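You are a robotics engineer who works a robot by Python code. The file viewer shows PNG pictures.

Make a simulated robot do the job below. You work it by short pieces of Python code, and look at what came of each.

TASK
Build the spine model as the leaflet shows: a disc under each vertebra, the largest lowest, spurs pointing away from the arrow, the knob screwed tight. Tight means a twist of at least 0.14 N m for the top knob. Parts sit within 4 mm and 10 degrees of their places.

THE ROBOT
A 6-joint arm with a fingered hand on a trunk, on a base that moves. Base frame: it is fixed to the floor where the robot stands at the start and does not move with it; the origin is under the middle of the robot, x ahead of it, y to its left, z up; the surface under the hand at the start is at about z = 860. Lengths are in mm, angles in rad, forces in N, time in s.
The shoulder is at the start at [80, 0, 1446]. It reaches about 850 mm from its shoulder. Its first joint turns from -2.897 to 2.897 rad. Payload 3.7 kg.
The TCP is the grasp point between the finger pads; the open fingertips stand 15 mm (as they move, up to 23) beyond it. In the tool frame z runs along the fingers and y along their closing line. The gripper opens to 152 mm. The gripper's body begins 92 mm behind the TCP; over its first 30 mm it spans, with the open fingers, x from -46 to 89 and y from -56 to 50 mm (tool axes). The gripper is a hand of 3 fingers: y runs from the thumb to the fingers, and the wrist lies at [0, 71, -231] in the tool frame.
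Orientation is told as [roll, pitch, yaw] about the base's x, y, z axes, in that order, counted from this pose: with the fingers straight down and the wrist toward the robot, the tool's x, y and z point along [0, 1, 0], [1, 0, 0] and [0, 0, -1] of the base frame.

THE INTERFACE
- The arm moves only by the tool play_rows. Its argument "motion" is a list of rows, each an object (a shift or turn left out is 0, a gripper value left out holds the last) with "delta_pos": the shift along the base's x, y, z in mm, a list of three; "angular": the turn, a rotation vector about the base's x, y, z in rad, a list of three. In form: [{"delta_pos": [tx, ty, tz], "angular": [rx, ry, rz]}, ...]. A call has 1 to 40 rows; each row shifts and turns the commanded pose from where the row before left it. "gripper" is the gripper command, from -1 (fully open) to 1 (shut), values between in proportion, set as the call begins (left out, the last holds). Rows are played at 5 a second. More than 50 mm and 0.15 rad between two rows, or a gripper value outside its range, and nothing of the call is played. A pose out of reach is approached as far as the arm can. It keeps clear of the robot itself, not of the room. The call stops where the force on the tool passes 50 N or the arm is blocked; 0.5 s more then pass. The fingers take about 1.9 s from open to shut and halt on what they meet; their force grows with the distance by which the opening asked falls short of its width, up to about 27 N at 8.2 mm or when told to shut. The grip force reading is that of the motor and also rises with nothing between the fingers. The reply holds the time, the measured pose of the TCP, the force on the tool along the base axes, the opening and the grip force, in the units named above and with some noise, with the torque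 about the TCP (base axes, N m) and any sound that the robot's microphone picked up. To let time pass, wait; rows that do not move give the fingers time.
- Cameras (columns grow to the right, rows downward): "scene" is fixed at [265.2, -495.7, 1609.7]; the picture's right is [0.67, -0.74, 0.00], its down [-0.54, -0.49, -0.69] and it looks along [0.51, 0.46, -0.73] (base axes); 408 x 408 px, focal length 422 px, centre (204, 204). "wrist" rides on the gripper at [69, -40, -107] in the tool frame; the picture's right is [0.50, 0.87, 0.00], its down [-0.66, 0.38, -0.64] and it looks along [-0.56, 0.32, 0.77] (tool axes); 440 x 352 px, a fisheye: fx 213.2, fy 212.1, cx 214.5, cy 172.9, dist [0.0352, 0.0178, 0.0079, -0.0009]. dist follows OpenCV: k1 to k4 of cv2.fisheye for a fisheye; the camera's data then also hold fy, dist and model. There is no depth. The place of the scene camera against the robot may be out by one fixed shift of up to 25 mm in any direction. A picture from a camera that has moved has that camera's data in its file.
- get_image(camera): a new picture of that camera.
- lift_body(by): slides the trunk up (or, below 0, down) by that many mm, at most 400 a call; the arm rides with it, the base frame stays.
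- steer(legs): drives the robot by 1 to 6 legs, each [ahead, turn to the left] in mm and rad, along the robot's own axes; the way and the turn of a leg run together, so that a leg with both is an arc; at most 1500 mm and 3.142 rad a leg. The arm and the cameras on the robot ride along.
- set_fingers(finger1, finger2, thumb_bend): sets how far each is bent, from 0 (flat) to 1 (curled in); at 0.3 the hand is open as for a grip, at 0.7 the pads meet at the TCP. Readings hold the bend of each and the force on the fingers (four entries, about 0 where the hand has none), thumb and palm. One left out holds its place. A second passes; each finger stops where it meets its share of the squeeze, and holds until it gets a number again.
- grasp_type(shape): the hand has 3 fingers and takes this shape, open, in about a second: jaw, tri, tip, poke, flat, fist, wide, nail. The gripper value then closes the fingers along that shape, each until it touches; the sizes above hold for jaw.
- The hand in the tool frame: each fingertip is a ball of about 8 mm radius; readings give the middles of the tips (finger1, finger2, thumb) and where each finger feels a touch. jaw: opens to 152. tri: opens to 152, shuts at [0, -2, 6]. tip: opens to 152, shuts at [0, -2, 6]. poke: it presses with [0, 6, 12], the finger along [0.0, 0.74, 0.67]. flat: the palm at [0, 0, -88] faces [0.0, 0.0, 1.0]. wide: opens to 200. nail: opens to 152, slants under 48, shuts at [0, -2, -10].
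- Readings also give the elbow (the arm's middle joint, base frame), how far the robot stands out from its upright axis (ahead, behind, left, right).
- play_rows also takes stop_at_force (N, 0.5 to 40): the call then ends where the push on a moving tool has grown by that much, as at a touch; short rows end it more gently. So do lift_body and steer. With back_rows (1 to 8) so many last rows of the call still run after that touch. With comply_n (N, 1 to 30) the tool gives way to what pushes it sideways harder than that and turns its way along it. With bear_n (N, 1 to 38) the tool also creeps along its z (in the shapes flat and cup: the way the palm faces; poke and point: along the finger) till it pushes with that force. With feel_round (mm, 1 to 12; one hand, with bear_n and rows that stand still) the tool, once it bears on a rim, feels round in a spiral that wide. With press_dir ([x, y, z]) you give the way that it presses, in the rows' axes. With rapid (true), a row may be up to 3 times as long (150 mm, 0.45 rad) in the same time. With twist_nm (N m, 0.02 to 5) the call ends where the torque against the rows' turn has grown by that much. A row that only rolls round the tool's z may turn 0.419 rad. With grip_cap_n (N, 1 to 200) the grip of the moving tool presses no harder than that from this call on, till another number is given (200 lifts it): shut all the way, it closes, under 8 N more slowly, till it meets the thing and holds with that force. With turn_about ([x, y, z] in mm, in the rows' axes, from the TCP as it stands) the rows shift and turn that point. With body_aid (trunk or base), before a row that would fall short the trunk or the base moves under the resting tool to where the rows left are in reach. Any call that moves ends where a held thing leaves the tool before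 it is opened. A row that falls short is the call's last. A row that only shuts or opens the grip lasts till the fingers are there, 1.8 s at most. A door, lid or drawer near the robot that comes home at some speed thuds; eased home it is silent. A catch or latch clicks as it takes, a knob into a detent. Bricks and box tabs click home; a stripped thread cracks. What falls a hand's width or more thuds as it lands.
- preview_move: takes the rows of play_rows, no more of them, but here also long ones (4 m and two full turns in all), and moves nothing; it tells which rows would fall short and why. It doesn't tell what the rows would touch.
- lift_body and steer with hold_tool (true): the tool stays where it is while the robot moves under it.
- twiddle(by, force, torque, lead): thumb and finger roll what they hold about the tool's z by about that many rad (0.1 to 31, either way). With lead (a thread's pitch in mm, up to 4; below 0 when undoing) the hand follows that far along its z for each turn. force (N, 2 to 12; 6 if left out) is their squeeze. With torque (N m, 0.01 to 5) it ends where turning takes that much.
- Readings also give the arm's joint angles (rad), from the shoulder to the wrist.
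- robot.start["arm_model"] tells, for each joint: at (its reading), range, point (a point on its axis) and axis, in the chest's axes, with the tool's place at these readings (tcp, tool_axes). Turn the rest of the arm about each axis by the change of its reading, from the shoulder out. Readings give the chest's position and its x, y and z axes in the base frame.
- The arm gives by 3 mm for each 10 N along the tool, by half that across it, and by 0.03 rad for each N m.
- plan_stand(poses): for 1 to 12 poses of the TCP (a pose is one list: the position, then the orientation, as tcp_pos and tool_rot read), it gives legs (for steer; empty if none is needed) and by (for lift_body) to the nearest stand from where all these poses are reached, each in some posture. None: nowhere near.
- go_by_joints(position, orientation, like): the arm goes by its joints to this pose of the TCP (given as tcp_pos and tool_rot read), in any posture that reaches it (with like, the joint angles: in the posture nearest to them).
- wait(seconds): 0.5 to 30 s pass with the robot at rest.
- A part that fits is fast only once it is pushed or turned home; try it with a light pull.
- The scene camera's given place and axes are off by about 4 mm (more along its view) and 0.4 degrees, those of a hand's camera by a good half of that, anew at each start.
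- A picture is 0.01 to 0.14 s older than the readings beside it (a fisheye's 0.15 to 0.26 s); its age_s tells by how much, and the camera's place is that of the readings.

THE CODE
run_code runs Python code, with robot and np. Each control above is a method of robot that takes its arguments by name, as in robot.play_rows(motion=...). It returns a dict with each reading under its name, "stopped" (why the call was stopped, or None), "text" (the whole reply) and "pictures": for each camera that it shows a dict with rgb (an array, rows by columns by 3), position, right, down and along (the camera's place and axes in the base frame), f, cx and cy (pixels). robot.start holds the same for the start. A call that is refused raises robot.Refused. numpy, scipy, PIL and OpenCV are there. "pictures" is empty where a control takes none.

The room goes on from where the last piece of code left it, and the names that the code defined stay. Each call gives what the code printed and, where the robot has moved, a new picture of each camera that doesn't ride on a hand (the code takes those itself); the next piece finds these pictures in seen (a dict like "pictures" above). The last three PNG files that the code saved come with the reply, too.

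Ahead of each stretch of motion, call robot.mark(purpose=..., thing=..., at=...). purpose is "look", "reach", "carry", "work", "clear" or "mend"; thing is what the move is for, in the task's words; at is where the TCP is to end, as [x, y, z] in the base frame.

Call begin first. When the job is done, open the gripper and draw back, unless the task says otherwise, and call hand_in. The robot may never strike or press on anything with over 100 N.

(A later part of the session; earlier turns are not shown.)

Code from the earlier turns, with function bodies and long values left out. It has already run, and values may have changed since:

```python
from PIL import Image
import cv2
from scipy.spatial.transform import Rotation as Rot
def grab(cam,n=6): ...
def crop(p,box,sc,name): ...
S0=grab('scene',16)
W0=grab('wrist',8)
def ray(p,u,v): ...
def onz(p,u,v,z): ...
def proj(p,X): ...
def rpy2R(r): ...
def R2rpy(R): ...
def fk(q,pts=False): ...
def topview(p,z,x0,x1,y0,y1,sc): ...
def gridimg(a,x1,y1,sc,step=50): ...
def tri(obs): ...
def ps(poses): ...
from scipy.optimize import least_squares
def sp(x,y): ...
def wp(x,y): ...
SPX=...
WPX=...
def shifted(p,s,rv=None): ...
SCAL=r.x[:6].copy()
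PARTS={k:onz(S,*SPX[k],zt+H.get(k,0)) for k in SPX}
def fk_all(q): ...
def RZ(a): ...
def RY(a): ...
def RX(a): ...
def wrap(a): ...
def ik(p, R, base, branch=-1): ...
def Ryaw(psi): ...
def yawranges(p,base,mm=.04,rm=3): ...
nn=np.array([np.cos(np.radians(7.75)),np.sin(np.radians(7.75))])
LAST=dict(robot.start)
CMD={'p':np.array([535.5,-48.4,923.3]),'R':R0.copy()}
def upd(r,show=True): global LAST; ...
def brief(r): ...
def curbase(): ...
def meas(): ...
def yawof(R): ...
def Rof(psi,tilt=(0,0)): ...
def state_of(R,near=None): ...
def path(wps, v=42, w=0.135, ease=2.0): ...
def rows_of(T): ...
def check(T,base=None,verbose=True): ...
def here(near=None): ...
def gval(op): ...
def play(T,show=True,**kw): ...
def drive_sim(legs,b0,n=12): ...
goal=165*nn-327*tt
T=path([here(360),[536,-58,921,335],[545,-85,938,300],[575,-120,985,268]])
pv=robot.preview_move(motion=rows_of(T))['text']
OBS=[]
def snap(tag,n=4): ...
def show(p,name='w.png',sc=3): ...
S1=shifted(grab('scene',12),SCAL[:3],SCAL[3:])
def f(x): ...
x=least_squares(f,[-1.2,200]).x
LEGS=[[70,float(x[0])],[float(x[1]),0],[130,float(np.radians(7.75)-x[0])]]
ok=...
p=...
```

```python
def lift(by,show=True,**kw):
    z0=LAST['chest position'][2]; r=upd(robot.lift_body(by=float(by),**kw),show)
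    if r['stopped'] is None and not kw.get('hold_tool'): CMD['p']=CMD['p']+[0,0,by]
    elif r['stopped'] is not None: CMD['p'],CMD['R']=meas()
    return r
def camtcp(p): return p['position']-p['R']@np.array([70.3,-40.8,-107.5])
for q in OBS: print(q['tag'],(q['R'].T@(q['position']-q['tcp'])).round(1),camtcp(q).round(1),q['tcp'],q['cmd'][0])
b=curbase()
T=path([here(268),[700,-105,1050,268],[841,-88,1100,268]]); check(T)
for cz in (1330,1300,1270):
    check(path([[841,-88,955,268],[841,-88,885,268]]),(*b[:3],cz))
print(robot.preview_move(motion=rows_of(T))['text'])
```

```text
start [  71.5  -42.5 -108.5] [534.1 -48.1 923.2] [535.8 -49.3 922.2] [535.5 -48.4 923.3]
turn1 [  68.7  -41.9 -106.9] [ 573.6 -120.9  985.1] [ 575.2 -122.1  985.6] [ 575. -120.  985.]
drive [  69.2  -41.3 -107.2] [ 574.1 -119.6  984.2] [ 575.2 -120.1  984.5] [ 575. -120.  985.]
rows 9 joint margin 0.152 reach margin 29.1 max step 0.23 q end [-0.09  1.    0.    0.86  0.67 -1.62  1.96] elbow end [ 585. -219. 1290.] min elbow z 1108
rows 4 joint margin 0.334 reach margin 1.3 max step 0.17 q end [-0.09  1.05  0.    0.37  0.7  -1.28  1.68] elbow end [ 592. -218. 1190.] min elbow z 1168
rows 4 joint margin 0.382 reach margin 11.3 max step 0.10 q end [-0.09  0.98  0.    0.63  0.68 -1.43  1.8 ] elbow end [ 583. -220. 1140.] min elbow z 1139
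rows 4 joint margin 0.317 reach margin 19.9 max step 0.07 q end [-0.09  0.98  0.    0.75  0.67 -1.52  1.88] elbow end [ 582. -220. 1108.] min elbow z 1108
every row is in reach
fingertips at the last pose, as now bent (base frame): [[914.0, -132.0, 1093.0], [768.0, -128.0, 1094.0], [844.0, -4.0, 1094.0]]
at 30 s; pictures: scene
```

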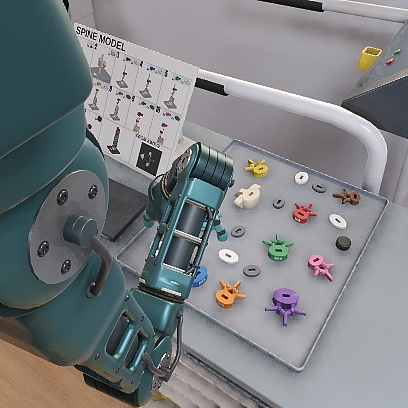

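```python
robot.mark(purpose='reach',thing='sacrum',at=[841,-88,895])
r=play(T,gripper=gval(105)); print(r['fingertips'],r['bend']); p=snap('sac_hi'); show(p,'a.png')
r=lift(-150); p=snap('sac_lo'); show(p,'b.png')
for q in OBS[-2:]: print(q['tag'],(q['R'].T@(q['position']-q['tcp'])).round(1),camtcp(q).round(1),q['tcp'],q['cmd'][0])
```

```text
t 32.5 tcp [843.3, -88.4, 1099.1] rot [ -0.2   0.2 -91.7] F [1.2, -0.5, -0.2] w 105.3 gf 0.0 ff [0.0, 0.0, 0.1, 0.1, 0.0, 0.1] chest [208.8, -301.6, 1445.3] STOP: None
   | joints allow a turn about the tool's z of: [1.047, -0.349]
[[52.6, 30.5, 7.3], [-53.2, 31.8, 7.7], [0.8, -61.3, 6.1]] [0.42, 0.42, 0.43]
t 34.9 tcp [842.7, -88.4, 951.3] rot [ -0.1   0.2 -91.7] F [-0.5, -0.1, 0.2] w 105.3 gf 0.1 ff [0.0, 0.0, 0.1, 0.1, 0.0, 0.0] chest [209.0, -302.0, 1295.3] STOP: None
sac_hi [  67.4  -41.4 -107.5] [ 840.4  -87.7 1099.1] [ 843.3  -88.4 1099.1] [ 841.  -88. 1100.]
sac_lo [  68.   -41.9 -106.6] [840.4 -87.2 950.4] [842.7 -88.4 951.3] [841. -88. 950.]
at 35 s; pictures: scene, a.png, b.png
```

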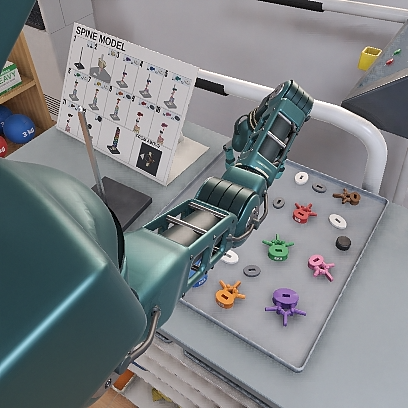

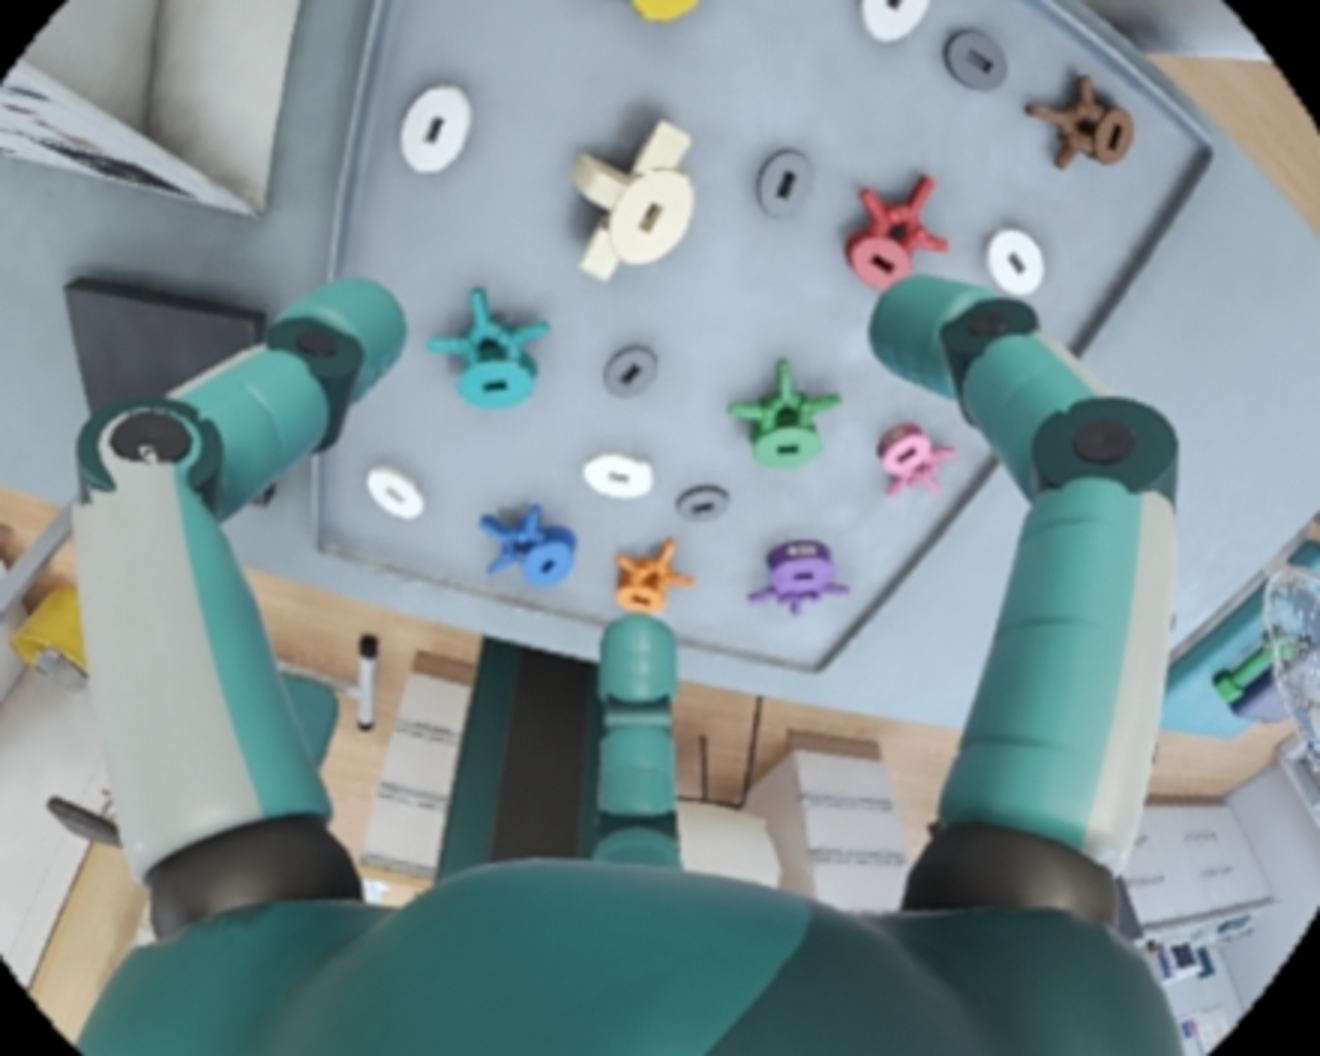

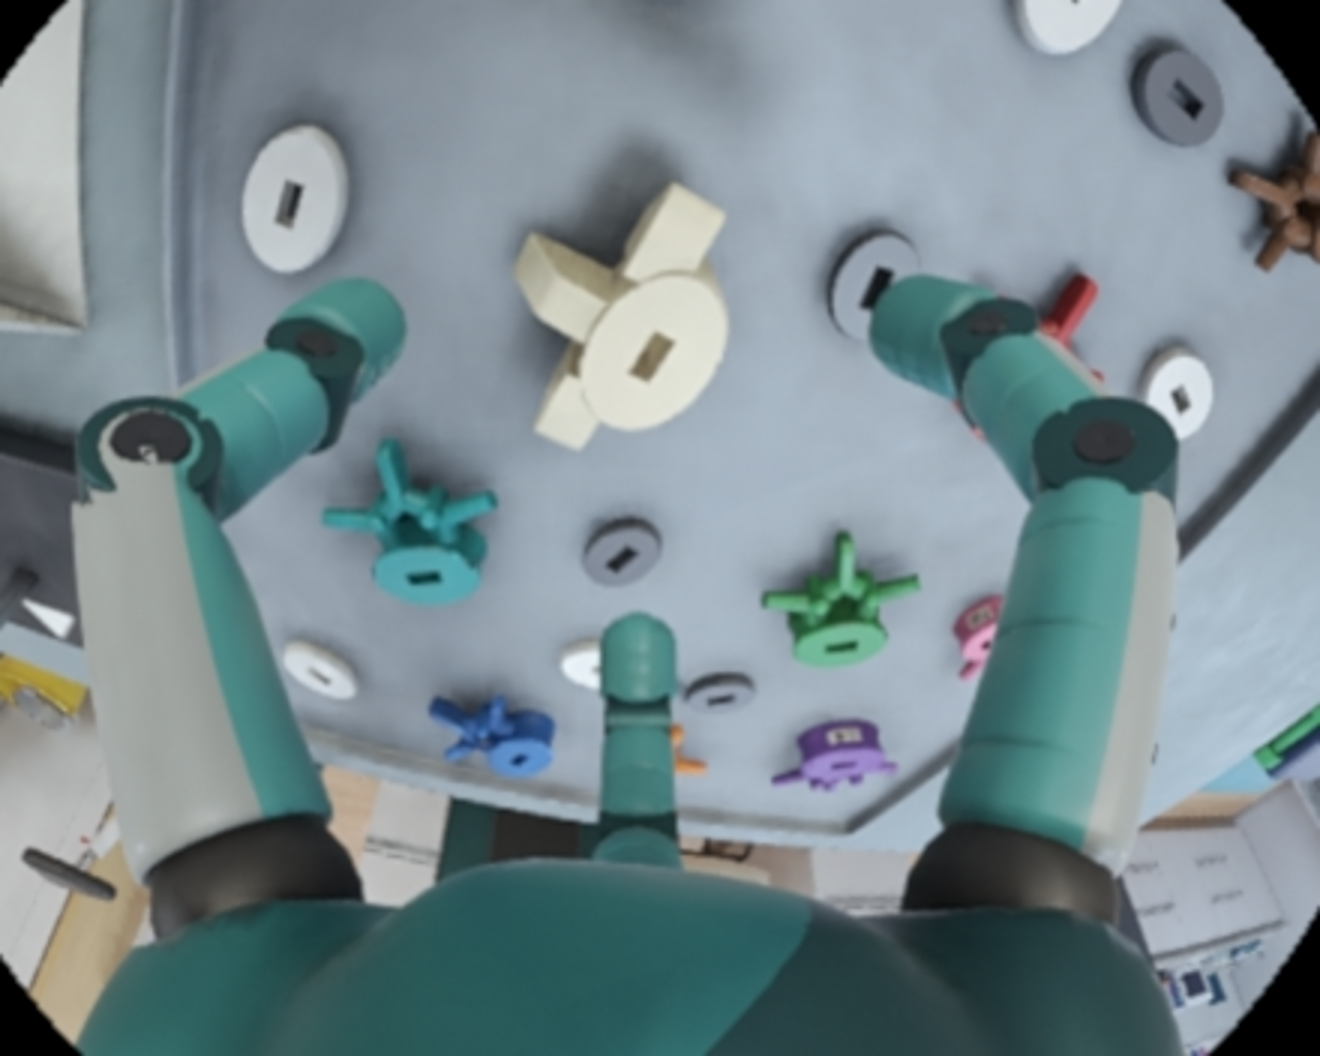

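```python
from scipy.ndimage import map_coordinates
def samp(p,P):
    uv=proj(p,P); im=p['rgb']
    return np.stack([map_coordinates(im[...,c].astype(np.float32),[uv[...,1],uv[...,0]],order=3 if False else 1,mode='nearest') for c in range(3)],-1)
def prep(p):
    if 'up' not in p:
        p['up']=cv2.resize(p['rgb'].astype(np.float32),None,fx=4,fy=4,interpolation=cv2.INTER_CUBIC)
    return p['up']
def samp(p,P):
    up=prep(p); uv=(proj(p,P)+.5)*4-.5; sh=uv.shape[:-1]; uv=uv.reshape(-1,2)
    o=np.stack([map_coordinates(up[...,c],[uv[:,1],uv[:,0]],order=1,mode='nearest') for c in range(3)],-1)
    return o.reshape(*sh,3)
SL,SW=14.0,6.0
def rect_model(L=None,Wd=None):
    L=L or SL; Wd=Wd or SW; P=[];N=[]
    for s in (1,-1):
        for t in np.linspace(-L/2+1.6,L/2-1.6,9): P.append([s*Wd/2,t]); N.append([s,0])
        for t in np.linspace(-Wd/2+1.5,Wd/2-1.5,4): P.append([t,s*L/2]); N.append([0,s])
    return np.array(P),np.array(N,float)
def ell_model(a,b,n=60):
    t=np.linspace(0,2*np.pi,n,endpoint=False); P=np.c_[b*np.cos(t),a*np.sin(t)]; N=np.c_[np.cos(t)/b,np.sin(t)/a]
    return P,N/np.linalg.norm(N,axis=1)[:,None]
def frame(th,Rb=None):
    M=RZ(np.radians(th))[:,:2]
    return M if Rb is None else Rb@M
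def edges(p,c,th,P,N,rng,sign,Rb=None):
    M=frame(th,Rb); s=np.arange(-rng,rng+1e-6,.1)
    X=c+(P[:,None,:]+N[:,None,:]*s[None,:,None])@M.T
    I=samp(p,X); 
    from scipy.ndimage import gaussian_filter1d
    g=gaussian_filter1d(I,2.5,axis=1,order=1,mode='nearest')
    G=g.sum(-1)/np.sqrt(3)*sign if sign else np.linalg.norm(g,axis=-1)
    i=np.clip(G.argmax(1),1,len(s)-2); k=np.arange(len(P)); gm=G[k,i]
    Wt=np.clip(G-.7*gm[:,None],0,None)*(np.abs(s[None,:]-s[i][:,None])<1.2)
    off=(Wt*s).sum(1)/np.maximum(Wt.sum(1),1e-9)
    return off,gm*10,(i>1)&(i<len(s)-2)
def fit_shape(p,c,th,model,dims,sign,rngs=(2.5,1.6,1.3,1.3),free=True,Rb=None,mask=None):
    c=np.array(c,float); dims=np.array(dims,float)
    for rng in rngs:
        P,N=model(*dims); off,gm,ok=edges(p,c,th,P,N,rng,sign,Rb)
        if mask is not None: ok&=mask(c+P@frame(th,Rb).T,P)
        ok&=gm>max(2.0,.12*np.median(gm))
        if ok.sum()<8: return None
        P1,_=model(dims[0]+1,dims[1]); P2,_=model(dims[0],dims[1]+1)
        J=np.c_[N,(P[:,0]*N[:,1]-P[:,1]*N[:,0]),((P1-P)*N).sum(1),((P2-P)*N).sum(1)]
        lam=np.diag([1e-3,1e-3,1e-1]+([.3,.3] if free and rng<2 else [1e5,1e5]))
        w=ok*1.0
        for _ in range(8):
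            x=np.linalg.solve(J.T@(J*w[:,None])+lam,J.T@(w*off)); e=off-J@x; w=ok/(1+(e/.3)**2)
        c=c+frame(th,Rb)@x[:2]; th+=np.degrees(x[2]); dims=dims+x[3:]
    return dict(c=c,th=th,dims=dims,rms=float(np.sqrt((w*e*e).sum()/w.sum())),q=float(w.sum()/len(P)),g=float(np.median(gm)))
def find_slot(p,c,th,srch=6,dth=(0,),Rb=None):
    P,N=rect_model(); best=None; g=np.arange(-srch,srch+.01,.5); D=np.stack(np.meshgrid(g,g),-1).reshape(-1,2)
    for d in dth:
        M=frame(th+d,Rb); C=np.array(c)+D@frame(0,Rb).T
        o=samp(p,C[:,None,:]+(P+N*1.2)@M.T).mean(-1); i=samp(p,C[:,None,:]+(P-N*1.2)@M.T).mean(-1)
        sc=np.sign(o-i)*np.sqrt(np.abs(o-i)); sc=sc.mean(1); j=sc.argmax()
        if best is None or sc[j]>best[0]: best=(sc[j],C[j],th+d)
    f=fit_shape(p,best[1],best[2],rect_model,(SL,SW),1,rngs=(1.6,1.4,1.4),Rb=Rb)
    if f: f['score']=best[0]
    return f
def patch(p,c,half=32,sc=5,fits=(),Rb=None):
    g=np.arange(half,-half,-1/sc); Y,X=np.meshgrid(g,g); B=frame(0,Rb)
    a=np.clip(samp(p,np.array(c)+np.stack([X,Y],-1)@B.T),0,255).astype(np.uint8).copy()
    for f,model in fits:
        if f is None: continue
        P,_=model(*f['dims']); Q=(f['c']+P@frame(f['th'],Rb).T-c)@B
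        for q in Q: cv2.circle(a,(int(round((half-q[1])*sc)),int(round((half-q[0])*sc))),1,(255,0,0),-1)
    return a
def sheet(ims,name,cols=6):
    h,w=ims[0].shape[:2]; rows=-(-len(ims)//cols); A=np.zeros((rows*h,cols*w,3),np.uint8)
    for i,a in enumerate(ims): A[i//cols*h:(i//cols+1)*h,i%cols*w:(i%cols+1)*w]=a
    Image.fromarray(A).save(name)
PHI=dict(sac=85,purple=-145,blue=84,teal=33,green=33,yellow=80,orange=0,red=0,pink=-105,brown=125,w1=-30,w2=8,w3=88,w4=100,w5=-12,g1=85,g2=42,g3=100,g4=0)
FITS={}; ims=[]
for i,p in enumerate(OBS):
    for k in PHI:
        u,v=proj(p,PARTS[k]); d=np.linalg.norm(PARTS[k]-p['position'])
        if not(6<u<433 and 6<v<285) or d>430: continue
        f=find_slot(p,PARTS[k],PHI[k],6,(-12,-6,0,6,12))
        if f and f['q']>.6 and f['score']>3.5:
            FITS[(i,k)]=f; a=patch(p,f['c'],14,5,[(f,rect_model)]); cv2.putText(a,'%d %s'%(i,k),(2,12),0,.45,(255,255,0),1); ims.append(a)
            print(i,k,f['c'].round(1),round(f['th'],1),f['dims'].round(1),round(f['q'],2),round(f['score'],1),round(d))
sheet(ims,'a.png',9)
```

```text
0 blue [ 594.  -139.9  887.3] 80.1 [13.9  5. ] 0.74 7.5 242
0 green [ 752.7 -228.9  887.3] 40.1 [13.1  5.2] 0.84 6.3 393
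0 orange [ 590.3 -214.6  885.3] 5.5 [12.8  5.7] 0.74 8.3 299
0 w1 [594.5 -22.9 873.3] -26.1 [13.9  5.9] 0.93 11.7 195
0 w2 [ 680.5 -154.4  873.3] 12.5 [14.4  5.6] 0.77 7.9 304
0 w3 [833.9  27.4 873.3] 89.2 [12.8  5.6] 0.84 9.5 374
0 g1 [ 751.4 -126.5  873.3] 76.0 [14.   5.3] 0.69 7.2 337
0 g2 [ 685.2 -216.9  873.3] 39.8 [14.   5.1] 0.84 7.5 345
1 purple [ 676.6 -310.7  887.3] -146.6 [13.5  5.8] 0.86 9.7 305
1 blue [ 601.3 -141.4  887.3] 82.9 [14.2  5.9] 0.97 10.4 219
1 green [ 761.  -234.6  887.3] 34.9 [13.8  5.7] 0.91 10.6 277
1 orange [ 597.2 -217.   885.3] 3.4 [13.7  5.6] 0.82 10.6 253
1 w1 [602.2 -22.7 873.3] -27.8 [13.9  6. ] 0.91 10.8 231
1 w2 [ 686.9 -156.6  873.3] 9.1 [14.3  5.9] 0.97 11.6 234
1 g2 [ 690.2 -218.6  873.3] 44.7 [14.1  6. ] 0.93 10.3 259
2 purple [ 678.9 -305.5  887.3] -145.8 [13.6  5.7] 0.89 9.5 305
2 blue [ 601.  -139.   887.3] 83.7 [14.   5.8] 0.96 10.2 219
2 green [ 761.3 -228.7  887.3] 36.1 [13.7  5.7] 0.88 10.4 277
2 orange [ 598.4 -214.2  885.3] 5.2 [13.4  5.6] 0.87 10.5 253
2 w1 [599.6 -21.1 873.3] -26.6 [13.8  6. ] 0.95 10.8 230
2 w2 [ 686.1 -152.5  873.3] 9.8 [14.3  6. ] 0.96 11.6 234
2 g2 [ 690.7 -214.1  873.3] 44.6 [13.7  5.9] 0.92 10.2 259
3 teal [722.6 -53.7 887.3] 34.0 [13.8  5.2] 0.85 4.5 375
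3 brown [1019.7 -275.9  881.3] 136.3 [15.1  5.5] 0.63 4.3 409
3 w2 [ 689.1 -149.2  873.3] 12.7 [13.2  5.7] 0.8 6.6 418
3 w3 [839.3  30.6 873.3] 89.8 [13.1  4.7] 0.8 9.5 350
3 g1 [ 758.7 -121.9  873.3] 79.3 [13.3  5.3] 0.66 7.5 378
3 g3 [ 894.8 -139.   873.3] 102.8 [13.9  5.4] 0.8 8.1 347
3 g4 [ 991.8 -184.2  873.3] 3.9 [15.7  3. ] 0.74 3.7 371
4 sac [847.1 -85.5 901.3] 88.8 [14.2  6.1] 0.97 8.3 178
4 purple [ 676.4 -305.7  887.3] -144.6 [14.6  7.6] 0.73 4.9 390
4 blue [ 598.3 -137.9  887.3] 88.1 [14.4  5.5] 0.69 6.5 370
4 teal [717.6 -54.3 887.3] 36.5 [13.9  5.3] 0.86 7.7 261
4 green [ 761.9 -227.4  887.3] 38.9 [14.2  5.5] 0.74 7.5 294
4 w1 [594.1 -19.6 873.3] -30.5 [14.7  6.2] 0.7 5.9 365
4 w3 [834.   31.4 873.3] 88.7 [14.4  6.1] 0.95 8.8 214
4 w5 [ 932.1 -280.1  873.3] -13.7 [13.7  6.1] 0.84 9.3 296
4 g1 [ 752.4 -123.6  873.3] 78.6 [14.   5.7] 0.79 8.5 257
4 g2 [ 686.7 -213.8  873.3] 43.6 [13.6  6.3] 0.71 6.7 334
4 g3 [ 890.8 -140.4  873.3] 100.5 [14.2  5.3] 0.74 9.7 209
4 g4 [1002.9 -187.9  873.3] 7.7 [14.4  6.2] 0.86 5.4 247
at 35 s; pictures: a.png
```

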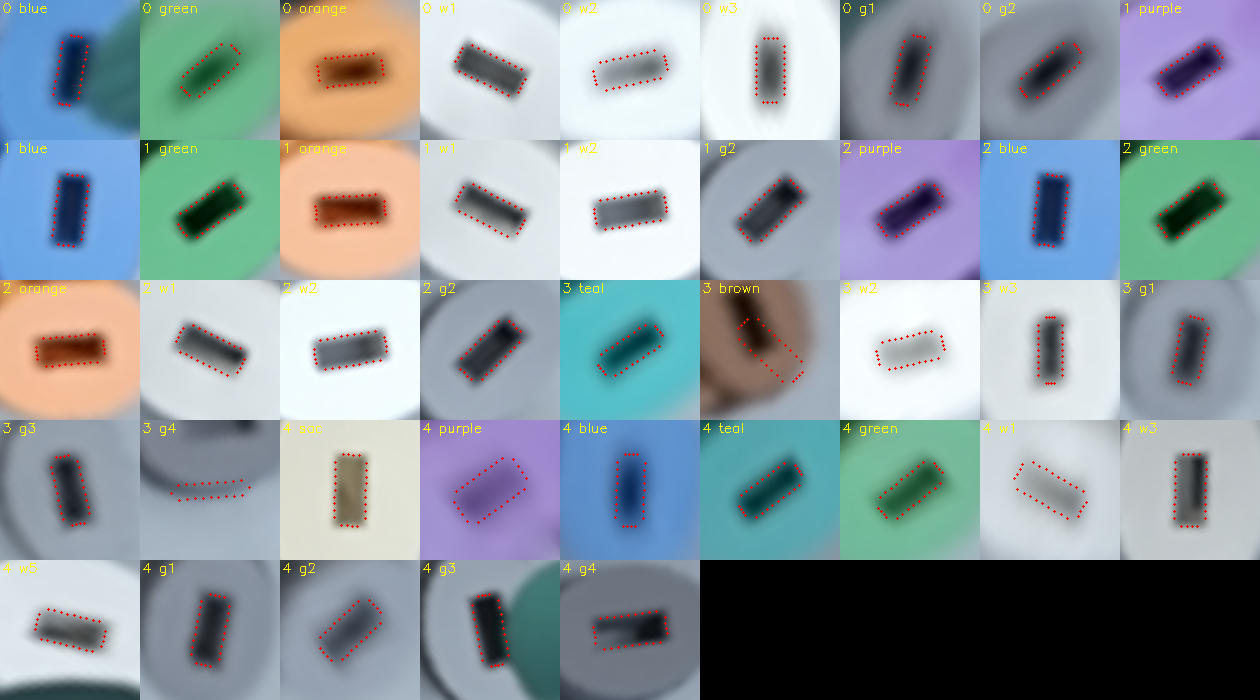

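```python
r=upd(robot.wait(seconds=.5)); p=snap('sac_lo2',6)
print(p['position'],OBS[-2]['position'])
PARTS['sac']=np.array([847,-86,901.3]); PARTS['brown']=np.array([1026,-269,881.3]); PARTS['g4']=np.array([1003,-187,873.3]); PARTS['red']=np.array([885,-205,885.3]);PARTS['pink']=np.array([798,-298,881.3])
def scan(i,keys=None,srch=7,dmax=430):
    p=OBS[i]; ims=[]
    for k in keys or PHI:
        u,v=proj(p,PARTS[k]); d=np.linalg.norm(PARTS[k]-p['position'])
        if not(6<u<433 and 6<v<285) or d>dmax: continue
        f=find_slot(p,PARTS[k],PHI[k],srch,(-10,-5,0,5,10))
        if f and f['q']>.6 and f['score']>4.4:
            FITS[(i,k)]=f; a=patch(p,f['c'],14,5,[(f,rect_model)]); cv2.putText(a,'%d %s'%(i,k),(2,12),0,.45,(255,255,0),1); ims.append(a)
            print(i,k,f['c'].round(1),round(f['th'],1),f['dims'].round(1),round(f['q'],2),round(f['score'],1),round(d))
    return ims
for k in [k for k in FITS if k[0]==3]: del FITS[k]
sheet(scan(3,srch=10)+scan(5),'a.png',9)
```

```text
t 35.4 tcp [841.3, -87.1, 949.5] rot [ -0.1   0.2 -91.7] F [-0.5, -0.6, -0.2] w 105.3 gf 0.1 ff [0.0, 0.1, 0.1, 0.1, 0.0, 0.0] chest [209.2, -301.9, 1295.3] STOP: None
   | mean force: [0.06, 0.34, 0.06]
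[ 911.4  -49.4 1056. ] [ 912.   -48.9 1058. ]
3 sac [850.6 -84.8 901.3] 90.3 [14.   5.8] 0.85 9.1 314
3 teal [723.  -53.7 887.3] 32.3 [13.2  4.7] 0.86 7.8 375
3 green [ 766.2 -225.9  887.3] 30.4 [13.   5.5] 0.94 7.7 399
3 red [ 888.7 -202.8  885.3] 5.0 [13.2  4.9] 0.76 9.0 358
3 pink [ 799.2 -300.5  881.3] -110.1 [13.3  5.4] 0.75 8.0 425
3 brown [1025.7 -271.7  881.3] 114.5 [13.5  5.1] 0.73 7.6 409
3 w2 [ 689.  -149.2  873.3] 13.0 [13.2  5.7] 0.8 6.6 418
3 w3 [839.3  30.6 873.3] 89.9 [13.1  4.7] 0.79 9.8 350
3 w5 [ 935.2 -276.8  873.3] -12.4 [13.8  5.3] 0.73 9.0 405
3 g1 [ 758.7 -121.8  873.3] 79.8 [13.2  5.1] 0.66 7.7 378
3 g3 [ 894.9 -139.   873.3] 102.7 [13.9  5.4] 0.8 8.9 347
3 g4 [1005.7 -185.9  873.3] 6.8 [14.3  6.5] 0.84 6.5 372
5 sac [847.9 -85.4 901.3] 89.0 [13.9  6. ] 0.96 10.6 172
5 purple [ 680.  -301.9  887.3] -144.5 [14.1  7.5] 0.74 5.1 388
5 blue [ 602.5 -137.2  887.3] 89.2 [13.3  5.7] 0.67 6.5 369
5 teal [720.6 -54.6 887.3] 31.7 [13.7  5.2] 0.87 8.4 259
5 green [ 763.9 -224.8  887.3] 36.5 [14.   5.2] 0.79 7.7 293
5 w1 [598.4 -20.6 873.3] -19.5 [14.2  6.6] 0.74 5.3 364
5 w3 [834.8  29.8 873.3] 88.6 [14.1  6.1] 0.94 10.6 212
5 w5 [ 931.3 -277.1  873.3] -14.7 [13.5  6. ] 0.87 10.2 295
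5 g1 [ 754.3 -123.   873.3] 79.0 [14.   5.8] 0.81 8.7 255
5 g2 [ 689.7 -211.9  873.3] 45.3 [13.5  5.7] 0.81 7.1 333
5 g3 [ 890.8 -139.5  873.3] 101.6 [14.   5.7] 0.78 10.2 207
5 g4 [1001.1 -186.2  873.3] 7.9 [14.   6.3] 0.93 7.9 246
at 35 s; pictures: scene, a.png
```

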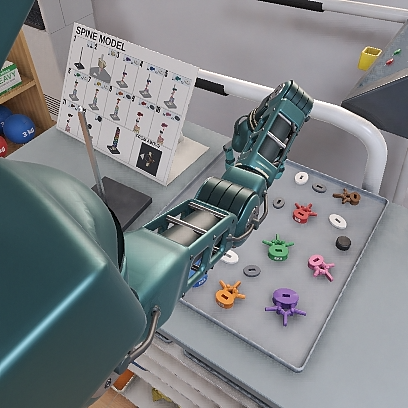

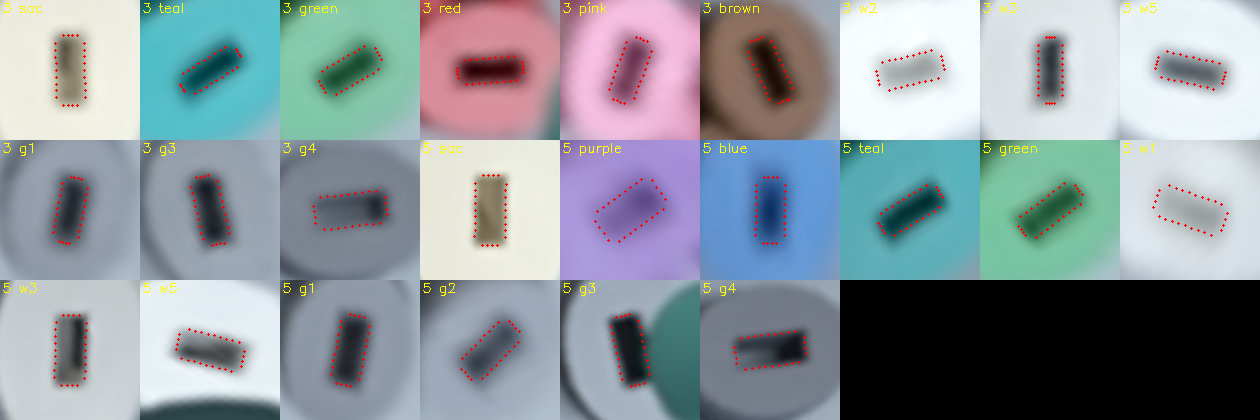

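```python
r=upd(robot.wait(seconds=.5)); p=snap('sac_lo3',6)
print(p['position'],OBS[-2]['position'],p['along'],OBS[-2]['along'])
for q in OBS[-3:]:
    rd=q['rd']; pp,RR=fk(np.array(rd['joint angles'])); A=np.array(rd['chest axes']).T
    f=find_slot(q,PARTS['sac'],89,4)
    print(rd['joint angles'],(np.array(rd['chest position'])+A@pp).round(1),np.degrees(R2rpy(A@RR)).round(2),np.degrees(rd['tool_rot']).round(2),proj(q,f['c']).round(2))
print(robot.get_image(camera='wrist')['text'], robot.get_image(camera='wrist')['taken'])
```

```text
t 35.9 tcp [841.2, -87.2, 949.4] rot [ -0.1   0.2 -91.7] F [-0.3, 0.5, 0.7] w 105.3 gf 0.1 ff [0.0, 0.0, 0.1, 0.0, 0.0, 0.0] chest [209.2, -301.9, 1295.3] STOP: None
   | mean force: [-0.11, -0.03, 0.01]
[ 911.4  -49.4 1055.8] [ 911.4  -49.4 1056. ] [-0.5666 -0.3036 -0.766 ] [-0.5665 -0.3036 -0.7661]
[-0.093, 0.997, 0.0, 0.864, 0.672, -1.627, 1.957] [841.7 -88.4 950.4] [ 6.000e-02  1.200e-01 -9.182e+01] [-6.000e-02  1.700e-01 -9.173e+01] [216.78 118.7 ]
[-0.093, 0.995, 0.0, 0.862, 0.672, -1.627, 1.955] [841.  -88.6 948.6] [-9.000e-02  6.000e-02 -9.173e+01] [-6.000e-02  1.700e-01 -9.173e+01] [216.82 118.23]
[-0.093, 0.995, 0.0, 0.862, 0.672, -1.627, 1.955] [841.  -88.6 948.6] [-9.000e-02  6.000e-02 -9.173e+01] [-6.000e-02  1.700e-01 -9.173e+01] [216.82 118.23]
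taken
at 36 s; pictures: scene
```

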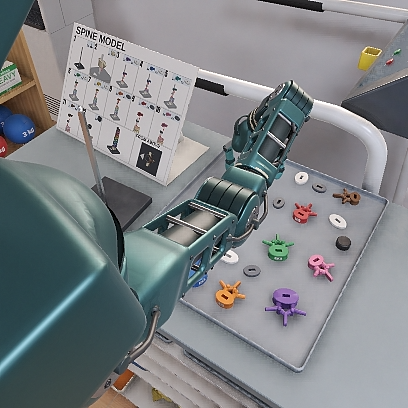

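```python
MOUNT=np.zeros(6)
def cal(p,m=None,extra=None):
    m=MOUNT if m is None else m
    q=dict(p); raw=p.get('raw') or {k:p[k] for k in ('position','right','down','along')}
    C=np.array([raw['right'],raw['down'],raw['along']]).T; U,_,Vt=np.linalg.svd(C); C=U@Vt
    pos=raw['position']+C@m[:3]; C=C@Rot.from_rotvec(m[3:6]).as_matrix()
    if extra is not None: pos=pos+extra[:3]; C=Rot.from_rotvec(extra[3:]).as_matrix()@C
    q.update(position=pos,right=C[:,0],down=C[:,1],along=C[:,2],raw=raw); return q
PX={}
for (i,k),f in FITS.items():
    if (i,k) in [(0,'blue'),(4,'purple'),(5,'purple'),(4,'g3'),(5,'g3')]: continue
    PX[(i,k)]=proj(OBS[i],f['c'])
PX[(0,'yellow')]=np.array(WPX['yellow'])
LOOSE={1,3,4}
def BA(verbose=True,sp=.25,sr=.0007):
    global MOUNT,SC2
    keys=sorted({k for _,k in PX}|set(SPX)); views=sorted({i for i,_ in PX}); 
    def un(x): return x[:6],x[6:12],x[12:12+3*len(keys)].reshape(-1,3),x[12+3*len(keys):-2].reshape(-1,6),x[-2:]
    def f(x):
        m,s,X,E,zz=un(x); res=[]; cams={i:cal(OBS[i],m,E[j]) for j,i in enumerate(views)}
        for (i,k),uv in PX.items(): res+=list((proj(cams[i],X[keys.index(k)])-uv)/.25)
        Sx=shifted(S0,s[:3],s[3:])
        for k,uv in SPX.items(): res+=list((proj(Sx,X[keys.index(k)])-uv)/.35)
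        for j,i in enumerate(views): res+=list(E[j,:3]/(3 if i in LOOSE else sp))+list(E[j,3:]/(.01 if i in LOOSE else sr))
        for j,k in enumerate(keys):
            if k[0]=='w' and len(k)==2: res.append((X[j,2]-zz[0])/.1)
            elif k[0]=='g' and len(k)==2: res.append((X[j,2]-zz[1])/.1)
            elif k in PARTS: res.append((X[j,2]-PARTS[k][2])/8)
        return np.r_[res,m[:3]/2,m[3:]/.004,s[:3]/25,s[3:]/.007]
    x0=np.r_[MOUNT,SCAL,np.array([PARTS[k] for k in keys]).ravel(),np.zeros(6*len(views)),873,872]
    r=least_squares(f,x0,loss='soft_l1',f_scale=1.5,x_scale='jac'); m,s,X,E,zz=un(r.x)
    cov=np.linalg.inv(r.jac.T@r.jac); sd=np.sqrt(np.diag(cov))
    if verbose:
        print('cost',r.cost,len(r.fun)-len(x0),'mount',m[:3].round(2),m[3:].round(4),'sd',sd[:3].round(2),sd[3:6].round(4)); print('scene',s.round(4),zz)
        for j,i in enumerate(views): print(i,E[j,:3].round(2),E[j,3:].round(4))
        for j,k in enumerate(keys): print(k,X[j].round(1),sd[12+3*j:15+3*j].round(1))
    MOUNT=m.copy(); SC2=s.copy()
    return dict(zip(keys,X)),dict(zip(views,E))
XB,EB=BA()
```

```text
cost 22.94993147859723 106 mount [1.06 3.38 2.42] [-0.0022  0.0034 -0.0034] sd [0.57 1.35 1.59] [0.0016 0.0018 0.0016]
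scene [-1.94252e+01  1.11212e+01  6.11780e+00  2.00000e-03  5.20000e-03
  1.60000e-03] [875.72102997 875.68144883]
0 [ 0.03  0.   -0.36] [0.0003 0.0004 0.0006]
1 [-1.4   2.54 -1.4 ] [0.0011 0.0015 0.0185]
2 [-0.03  0.03 -0.05] [ 0.0001  0.0001 -0.0001]
3 [-1.5  -0.6  -0.88] [-0.0008  0.007   0.0004]
4 [-0.25 -0.32 -2.05] [-0.0015  0.0007 -0.0005]
5 [ 0.02 -0.04  0.73] [-0.0006  0.0002 -0.0004]
blue [ 597.8 -142.3  888. ] [0.4 0.4 2. ]
brown [1018.8 -274.1  882.1] [1.1 1.1 2.3]
g1 [ 752.  -126.6  875.7] [0.5 0.4 2. ]
g2 [ 687.4 -215.8  875.7] [0.5 0.4 2. ]
g3 [ 888.  -142.6  875.7] [0.7 0.7 2. ]
g4 [ 997.7 -188.3  875.7] [0.8 0.8 2. ]
green [ 758.9 -231.7  886.7] [0.6 0.5 2. ]
knob [ 875.5 -321.5  885.3] [7.2 2.2 8. ]
orange [ 595.3 -218.1  885.1] [0.4 0.5 2.1]
pink [ 793.4 -304.2  883.5] [0.8 0.9 2.2]
purple [ 676.2 -307.2  888.9] [0.6 0.8 2.1]
red [ 881.9 -207.6  884.3] [0.8 0.8 2.2]
sac [843.6 -89.5 900.1] [0.7 0.5 2.1]
teal [715.2 -58.8 887.2] [0.8 0.4 2.1]
w1 [596.3 -25.1 875.7] [0.4 0.4 2. ]
w2 [ 682.6 -154.7  875.7] [0.5 0.4 2. ]
w3 [831.7  25.5 875.7] [0.6 0.6 2. ]
w4 [ 997.1 -136.   875.7] [1.7 1.3 2. ]
w5 [ 928.8 -279.3  875.7] [0.7 0.9 2. ]
yellow [944.6 -44.7 884.5] [1.8 0.9 2.2]
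at 36 s; pictures: none, as the robot has not moved
```

```python
for k in XB: PARTS[k]=XB[k].copy()
def Cmat(p): return np.array([p['right'],p['down'],p['along']]).T
Ms=[q['R'].T@Cmat(q) for q in OBS]; U,_,Vt=np.linalg.svd(np.mean(Ms,0)); RM=U@Vt
CM=np.mean([q['R'].T@(q['position']-q['tcp']) for q in OBS],0); print(CM,RM.T.round(4))
def toolpose(p):
    raw=p.get('raw') or p; C=Cmat(raw); U,_,Vt=np.linalg.svd(C); R=U@Vt@RM.T
    return raw['position']-R@CM,R
def overlay(p,pts,name,sc=3,box=None,balls=True):
    box=box or (0,0,440,352)
    im=Image.fromarray(np.clip(p['rgb'],0,255).astype(np.uint8)).crop(box); a=np.array(im.resize((im.width*sc,im.height*sc),Image.BICUBIC))
    pts=list(pts)
    if balls:
        t,R=toolpose(p)
        for f in p['rd']['fingertips']:
            c=t+R@np.array(f); d=c-p['position']; d/=np.linalg.norm(d); e1=np.cross(d,[0,0,1.]); e1/=np.linalg.norm(e1); e2=np.cross(d,e1)
            pts+=[c+8*(np.cos(x)*e1+np.sin(x)*e2) for x in np.linspace(0,6.28,30)]
    for X in pts:
        u,v=(proj(p,X)-box[:2]+.5)*sc-.5; cv2.circle(a,(int(round(u)),int(round(v))),1,(255,0,0),-1)
    Image.fromarray(a).save(name)
p=cal(OBS[6]); overlay(p,[],'a.png',4,(70,40,370,260))
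S=shifted(S0,SC2[:3],SC2[3:])
p3=cal(OBS[3],extra=EB[3])
sheet([gridimg(patch(q,PARTS['sac'],55,6),PARTS['sac'][0]+55,PARTS['sac'][1]+55,6,10) for q in (p,p3)],'b.png',2)
for q in (p,p3):
    f=fit_shape(q,PARTS['sac'],89,ell_model,(24,17),0); print(f)
```

```text
[  68.92630407  -41.33182843 -107.09187178] [[ 0.4998  0.8662 -0.0016]
 [-0.6636  0.3817 -0.6434]
 [-0.5566  0.3226  0.7655]]
{'c': array([844.20752562, -89.33418597, 900.10365591]), 'th': np.float64(88.37770174196248), 'dims': array([24.49529366, 17.03084607]), 'rms': 0.1699101749836456, 'q': 0.7571330287344058, 'g': 51.35559844970703}
{'c': array([843.68434363, -89.8820578 , 900.10365591]), 'th': np.float64(89.40939154790462), 'dims': array([24.8779733 , 16.96802419]), 'rms': 0.24868158791368797, 'q': 0.5927193041067957, 'g': 36.548240661621094}
at 36 s; pictures: a.png, b.png
```

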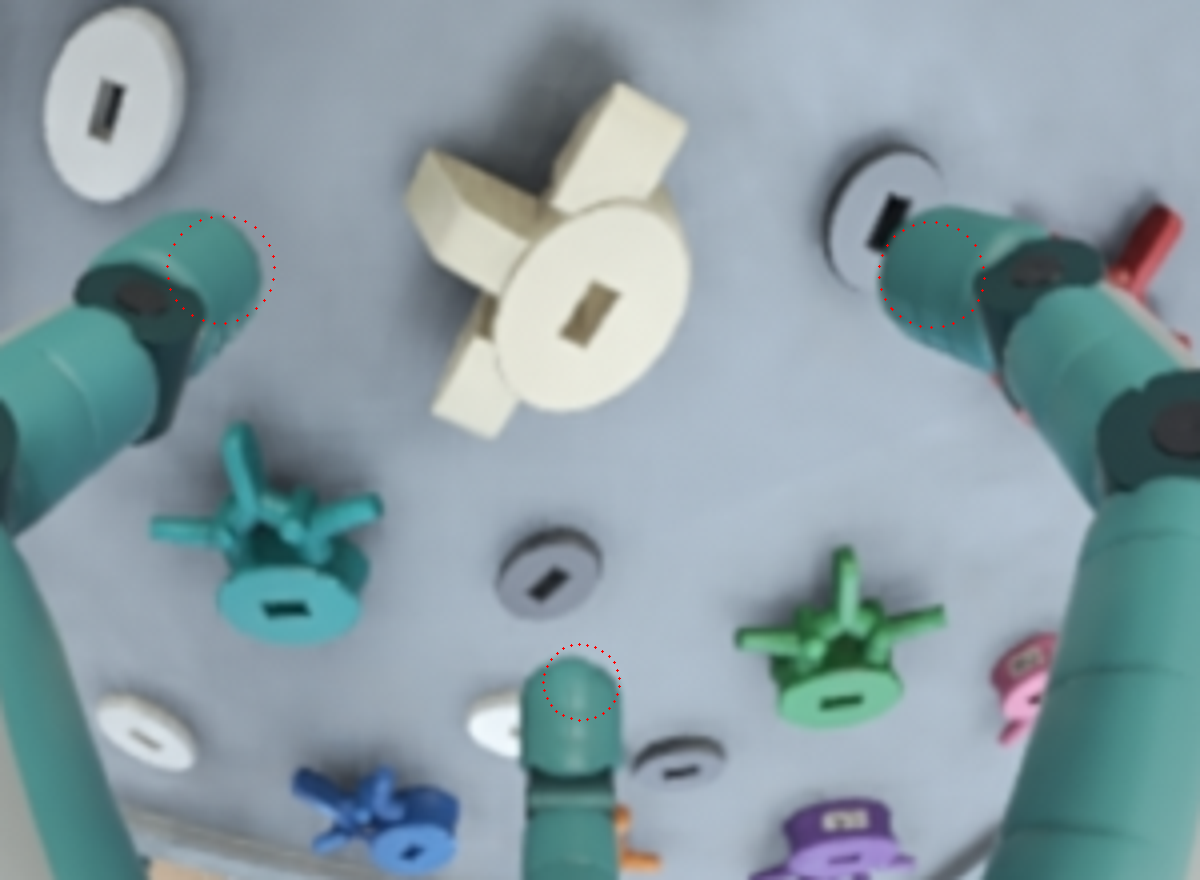

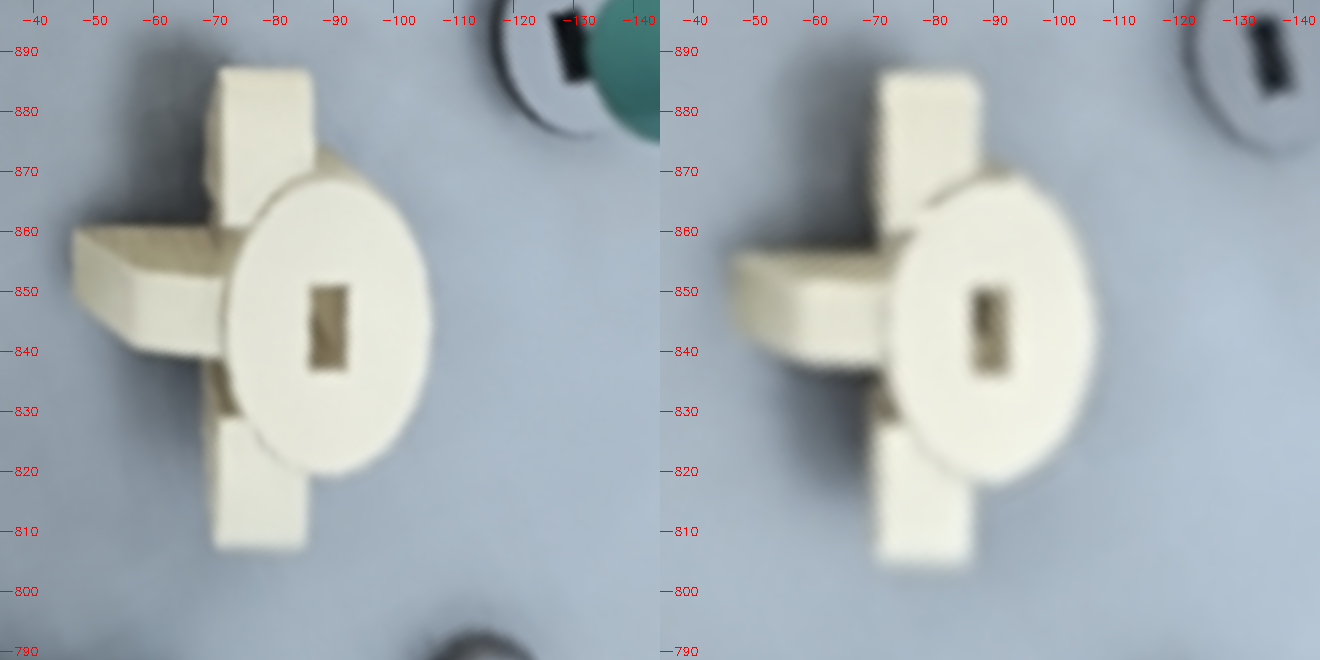

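```python
def snap(tag,n=5):
    p=grab('wrist',n); p['tcp'],p['R']=meas(); p['tag']=tag; p['cmd']=(CMD['p'].copy(),CMD['R'].copy()); p['rd']={k:v for k,v in LAST.items() if k!='pictures'}; OBS.append(p)
    q=cal(p); t,R=toolpose(q); print('  snap',len(OBS)-1,tag,'tool',t.round(1),state_of(R).round(2),'cmd',CMD['p'].round(1),state_of(CMD['R']).round(2)); return q
def hold(T,n=2): return np.vstack([T]+[T[-1:]]*n)
print(toolpose(cal(OBS[-1]))[0],state_of(toolpose(cal(OBS[-1]))[1]))
g=np.array([847.8,-93.6])
T=hold(path([here(268),[*g,925,243.8],[*g,892,243.8]],v=16,w=.11)); check(T); print(T.round(0))
robot.mark(purpose='reach',thing='sacrum',at=[*g,892])
r=play(T,gripper=gval(78),stop_at_force=4); print(r['fingertips']); p=snap('sac_at'); overlay(p,[],'a.png',3)
```

```text
[841.18683071 -88.33075923 948.64435956] [2.68327961e+02 1.99131141e-01 5.89486672e-02]
rows 11 joint margin 0.379 reach margin 29.8 max step 0.09 q end [-0.11  0.86  0.    0.93  0.53 -1.33  2.27] elbow end [ 562. -222. 1100.] min elbow z 1100
[[841. -88. 950. 268.   0.   0.]
 [841. -88. 950. 267.   0.   0.]
 [843. -89. 949. 262.   0.   0.]
 [844. -91. 947. 257.   0.   0.]
 [846. -92. 942. 251.   0.   0.]
 [847. -93. 934. 246.   0.   0.]
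 [848. -94. 920. 244.   0.   0.]
 [848. -94. 906. 244.   0.   0.]
 [848. -94. 896. 244.   0.   0.]
 [848. -94. 892. 244.   0.   0.]
 [848. -94. 892. 244.   0.   0.]
 [848. -94. 892. 244.   0.   0.]]
t 39.3 tcp [848.3, -93.8, 890.8] rot [-1.000e-01  3.000e-01 -1.158e+02] F [1.1, 0.9, -0.5] w 77.8 gf 0.0 ff [0.0, 0.0, 0.1, 0.1, 0.0, 0.2] chest [209.1, -302.0, 1295.3] STOP: None
   | mean force: [-0.19, 0.52, 0.06] / joints allow a turn about the tool's z of: [0.524, -0.524]
[[41.0, 23.0, 7.3], [-41.5, 23.7, 5.9], [0.6, -47.3, 5.4]]
  snap 7 sac_at tool [848.1 -93.1 892.8] [ 2.441e+02  4.500e-01 -9.000e-02] cmd [847.8 -93.6 892. ] [243.8   0.    0. ]
at 39 s; pictures: scene, a.png
```

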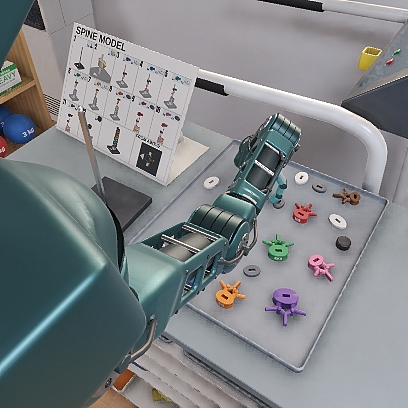

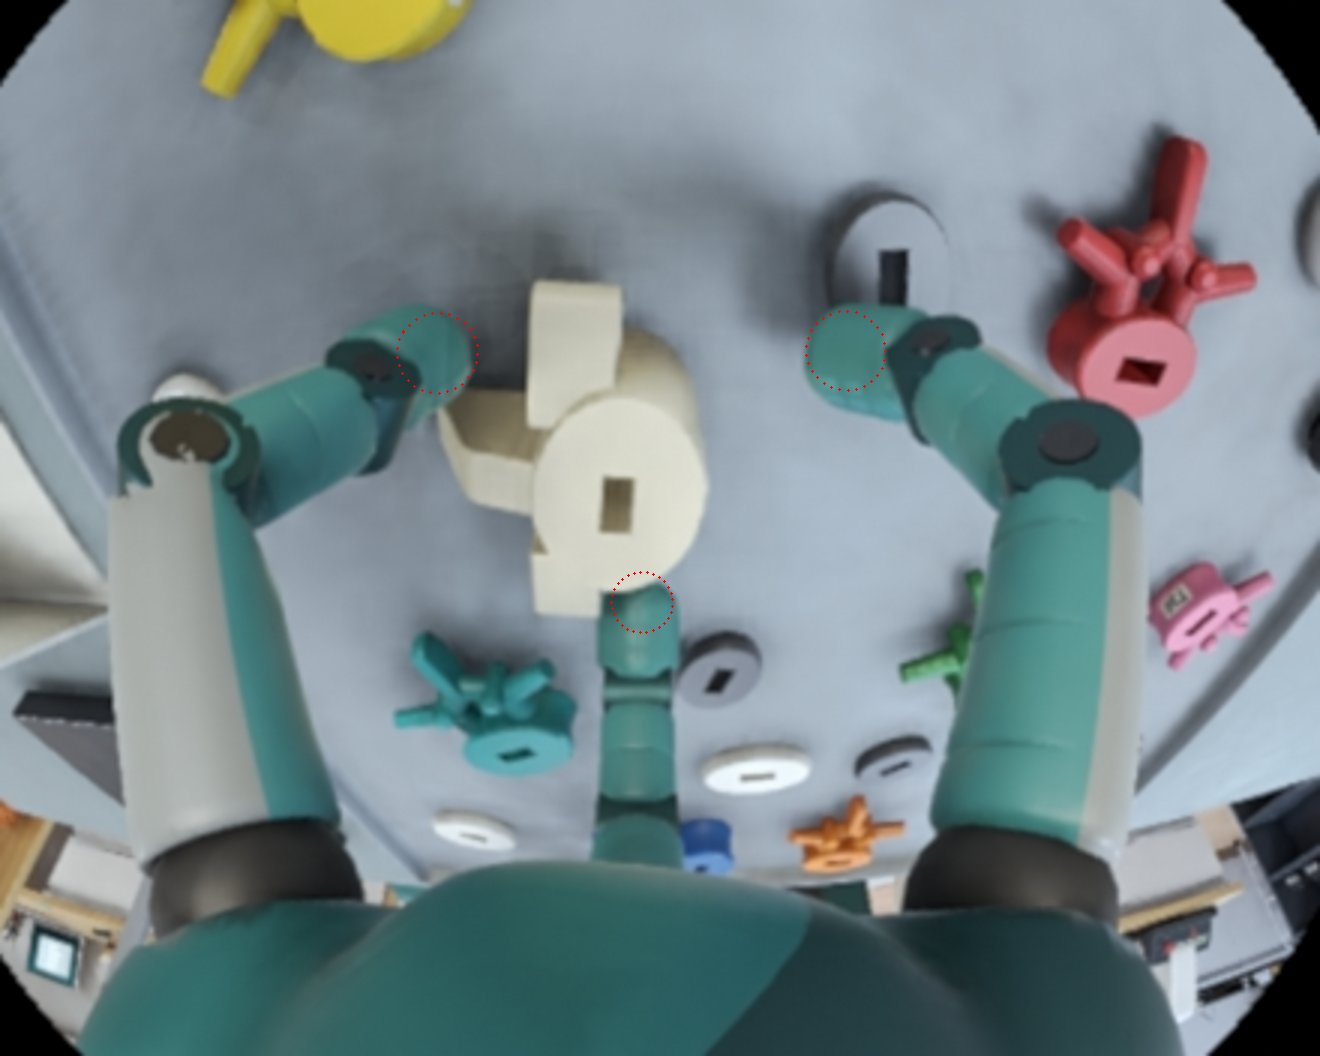

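```python
f0=find_slot(p,PARTS['sac'],89,4); print(f0)
def still(n): return np.array([here()]*(n+1))
r=play(still(5),gripper=1,grip_cap_n=12); print(r['text'])
p=snap('sac_grip'); overlay(p,[],'a.png',4,(90,60,340,260))
f=find_slot(p,PARTS['sac'],89,10,(-15,-10,-5,0,5,10,15)); print(f)
print(fit_shape(p,f['c'],f['th'],ell_model,(24.5,17),0))
```

```text
{'c': array([843.00841878, -88.22120153, 900.10365591]), 'th': np.float64(89.8279509371018), 'dims': array([14.27041585,  6.11888679]), 'rms': 0.08839682583119438, 'q': 0.9201136962854645, 'g': 134.12667990336988, 'score': np.float32(10.720259)}
t 41.8 tcp [848.3, -93.8, 890.6] rot [-1.000e-01  3.000e-01 -1.158e+02] F [-0.5, 0.1, 0.6] w 43.5 gf 11.8 ff [3.1, 3.9, 0.0, 0.0, 3.3, 0.0] chest [209.2, -301.9, 1295.3] STOP: None
   | mean force: [-0.12, 0.19, 0.04] / touch: [[13.8, 7.2, 6.0], [-22.3, 11.3, 6.7], [-0.6, -28.0, 5.7]] / joints allow a turn about the tool's z of: [0.524, -0.524]
t: 41.8
tcp_pos: [848.3, -93.8, 890.6]
tool_rot: [-0.001, 0.006, -2.021]
wrist_force: [-0.5, 0.1, 0.6]
mean force: [-0.12, 0.19, 0.04]
ft_torque: [0.03, -0.02, -0.02]
grip_width: 43.5
gripper_force: 11.8
shape: jaw
bend: [0.63, 0.58, 0.57]
finger forces: [3.1, 3.9, 0.0, 0.0, 3.3, 0.0]
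fingertips: [[19.4, 10.5, 6.6], [-27.6, 14.8, 5.9], [0.1, -33.2, 6.0]]
touch: [[13.8, 7.2, 6.0], [-22.3, 11.3, 6.7], [-0.6, -28.0, 5.7]]
joint angles: [-0.103, 0.862, 0.0, 0.923, 0.536, -1.326, 2.258]
elbow: [559.9, -224.2, 1097.3]
joints allow a turn about the tool's z of: [0.524, -0.524]
trunk travel left (down, up): [-656.0, 184.0]
robot x, y, heading: [206.2, -299.1, 0.141]
stands out: [772.0, 268.0, 304.0, 304.0]
chest position: [209.2, -301.9, 1295.3]
chest axes: [[0.9901, 0.1403, -0.0001], [-0.1403, 0.9901, 0.0], [0.0001, 0.0001, 1.0]]
  snap 8 sac_grip tool [848.1 -93.1 892.5] [ 2.4409e+02  4.3000e-01 -1.0000e-01] cmd [847.8 -93.6 892. ] [243.8   0.    0. ]
{'c': array([846.15364656, -87.88868364, 900.10365591]), 'th': np.float64(90.11161196469712), 'dims': array([14.05913217,  6.24216744]), 'rms': 0.10309788736256732, 'q': 0.8943728352710956, 'g': 136.0811428417113, 'score': np.float32(10.499691)}
{'c': array([846.02799154, -87.92014733, 900.10365591]), 'th': np.float64(88.93799931497122), 'dims': array([25.10769019, 17.29079761]), 'rms': 0.15286298599677642, 'q': 0.7012616999815874, 'g': 61.008514404296875}
at 42 s; pictures: scene, a.png
```

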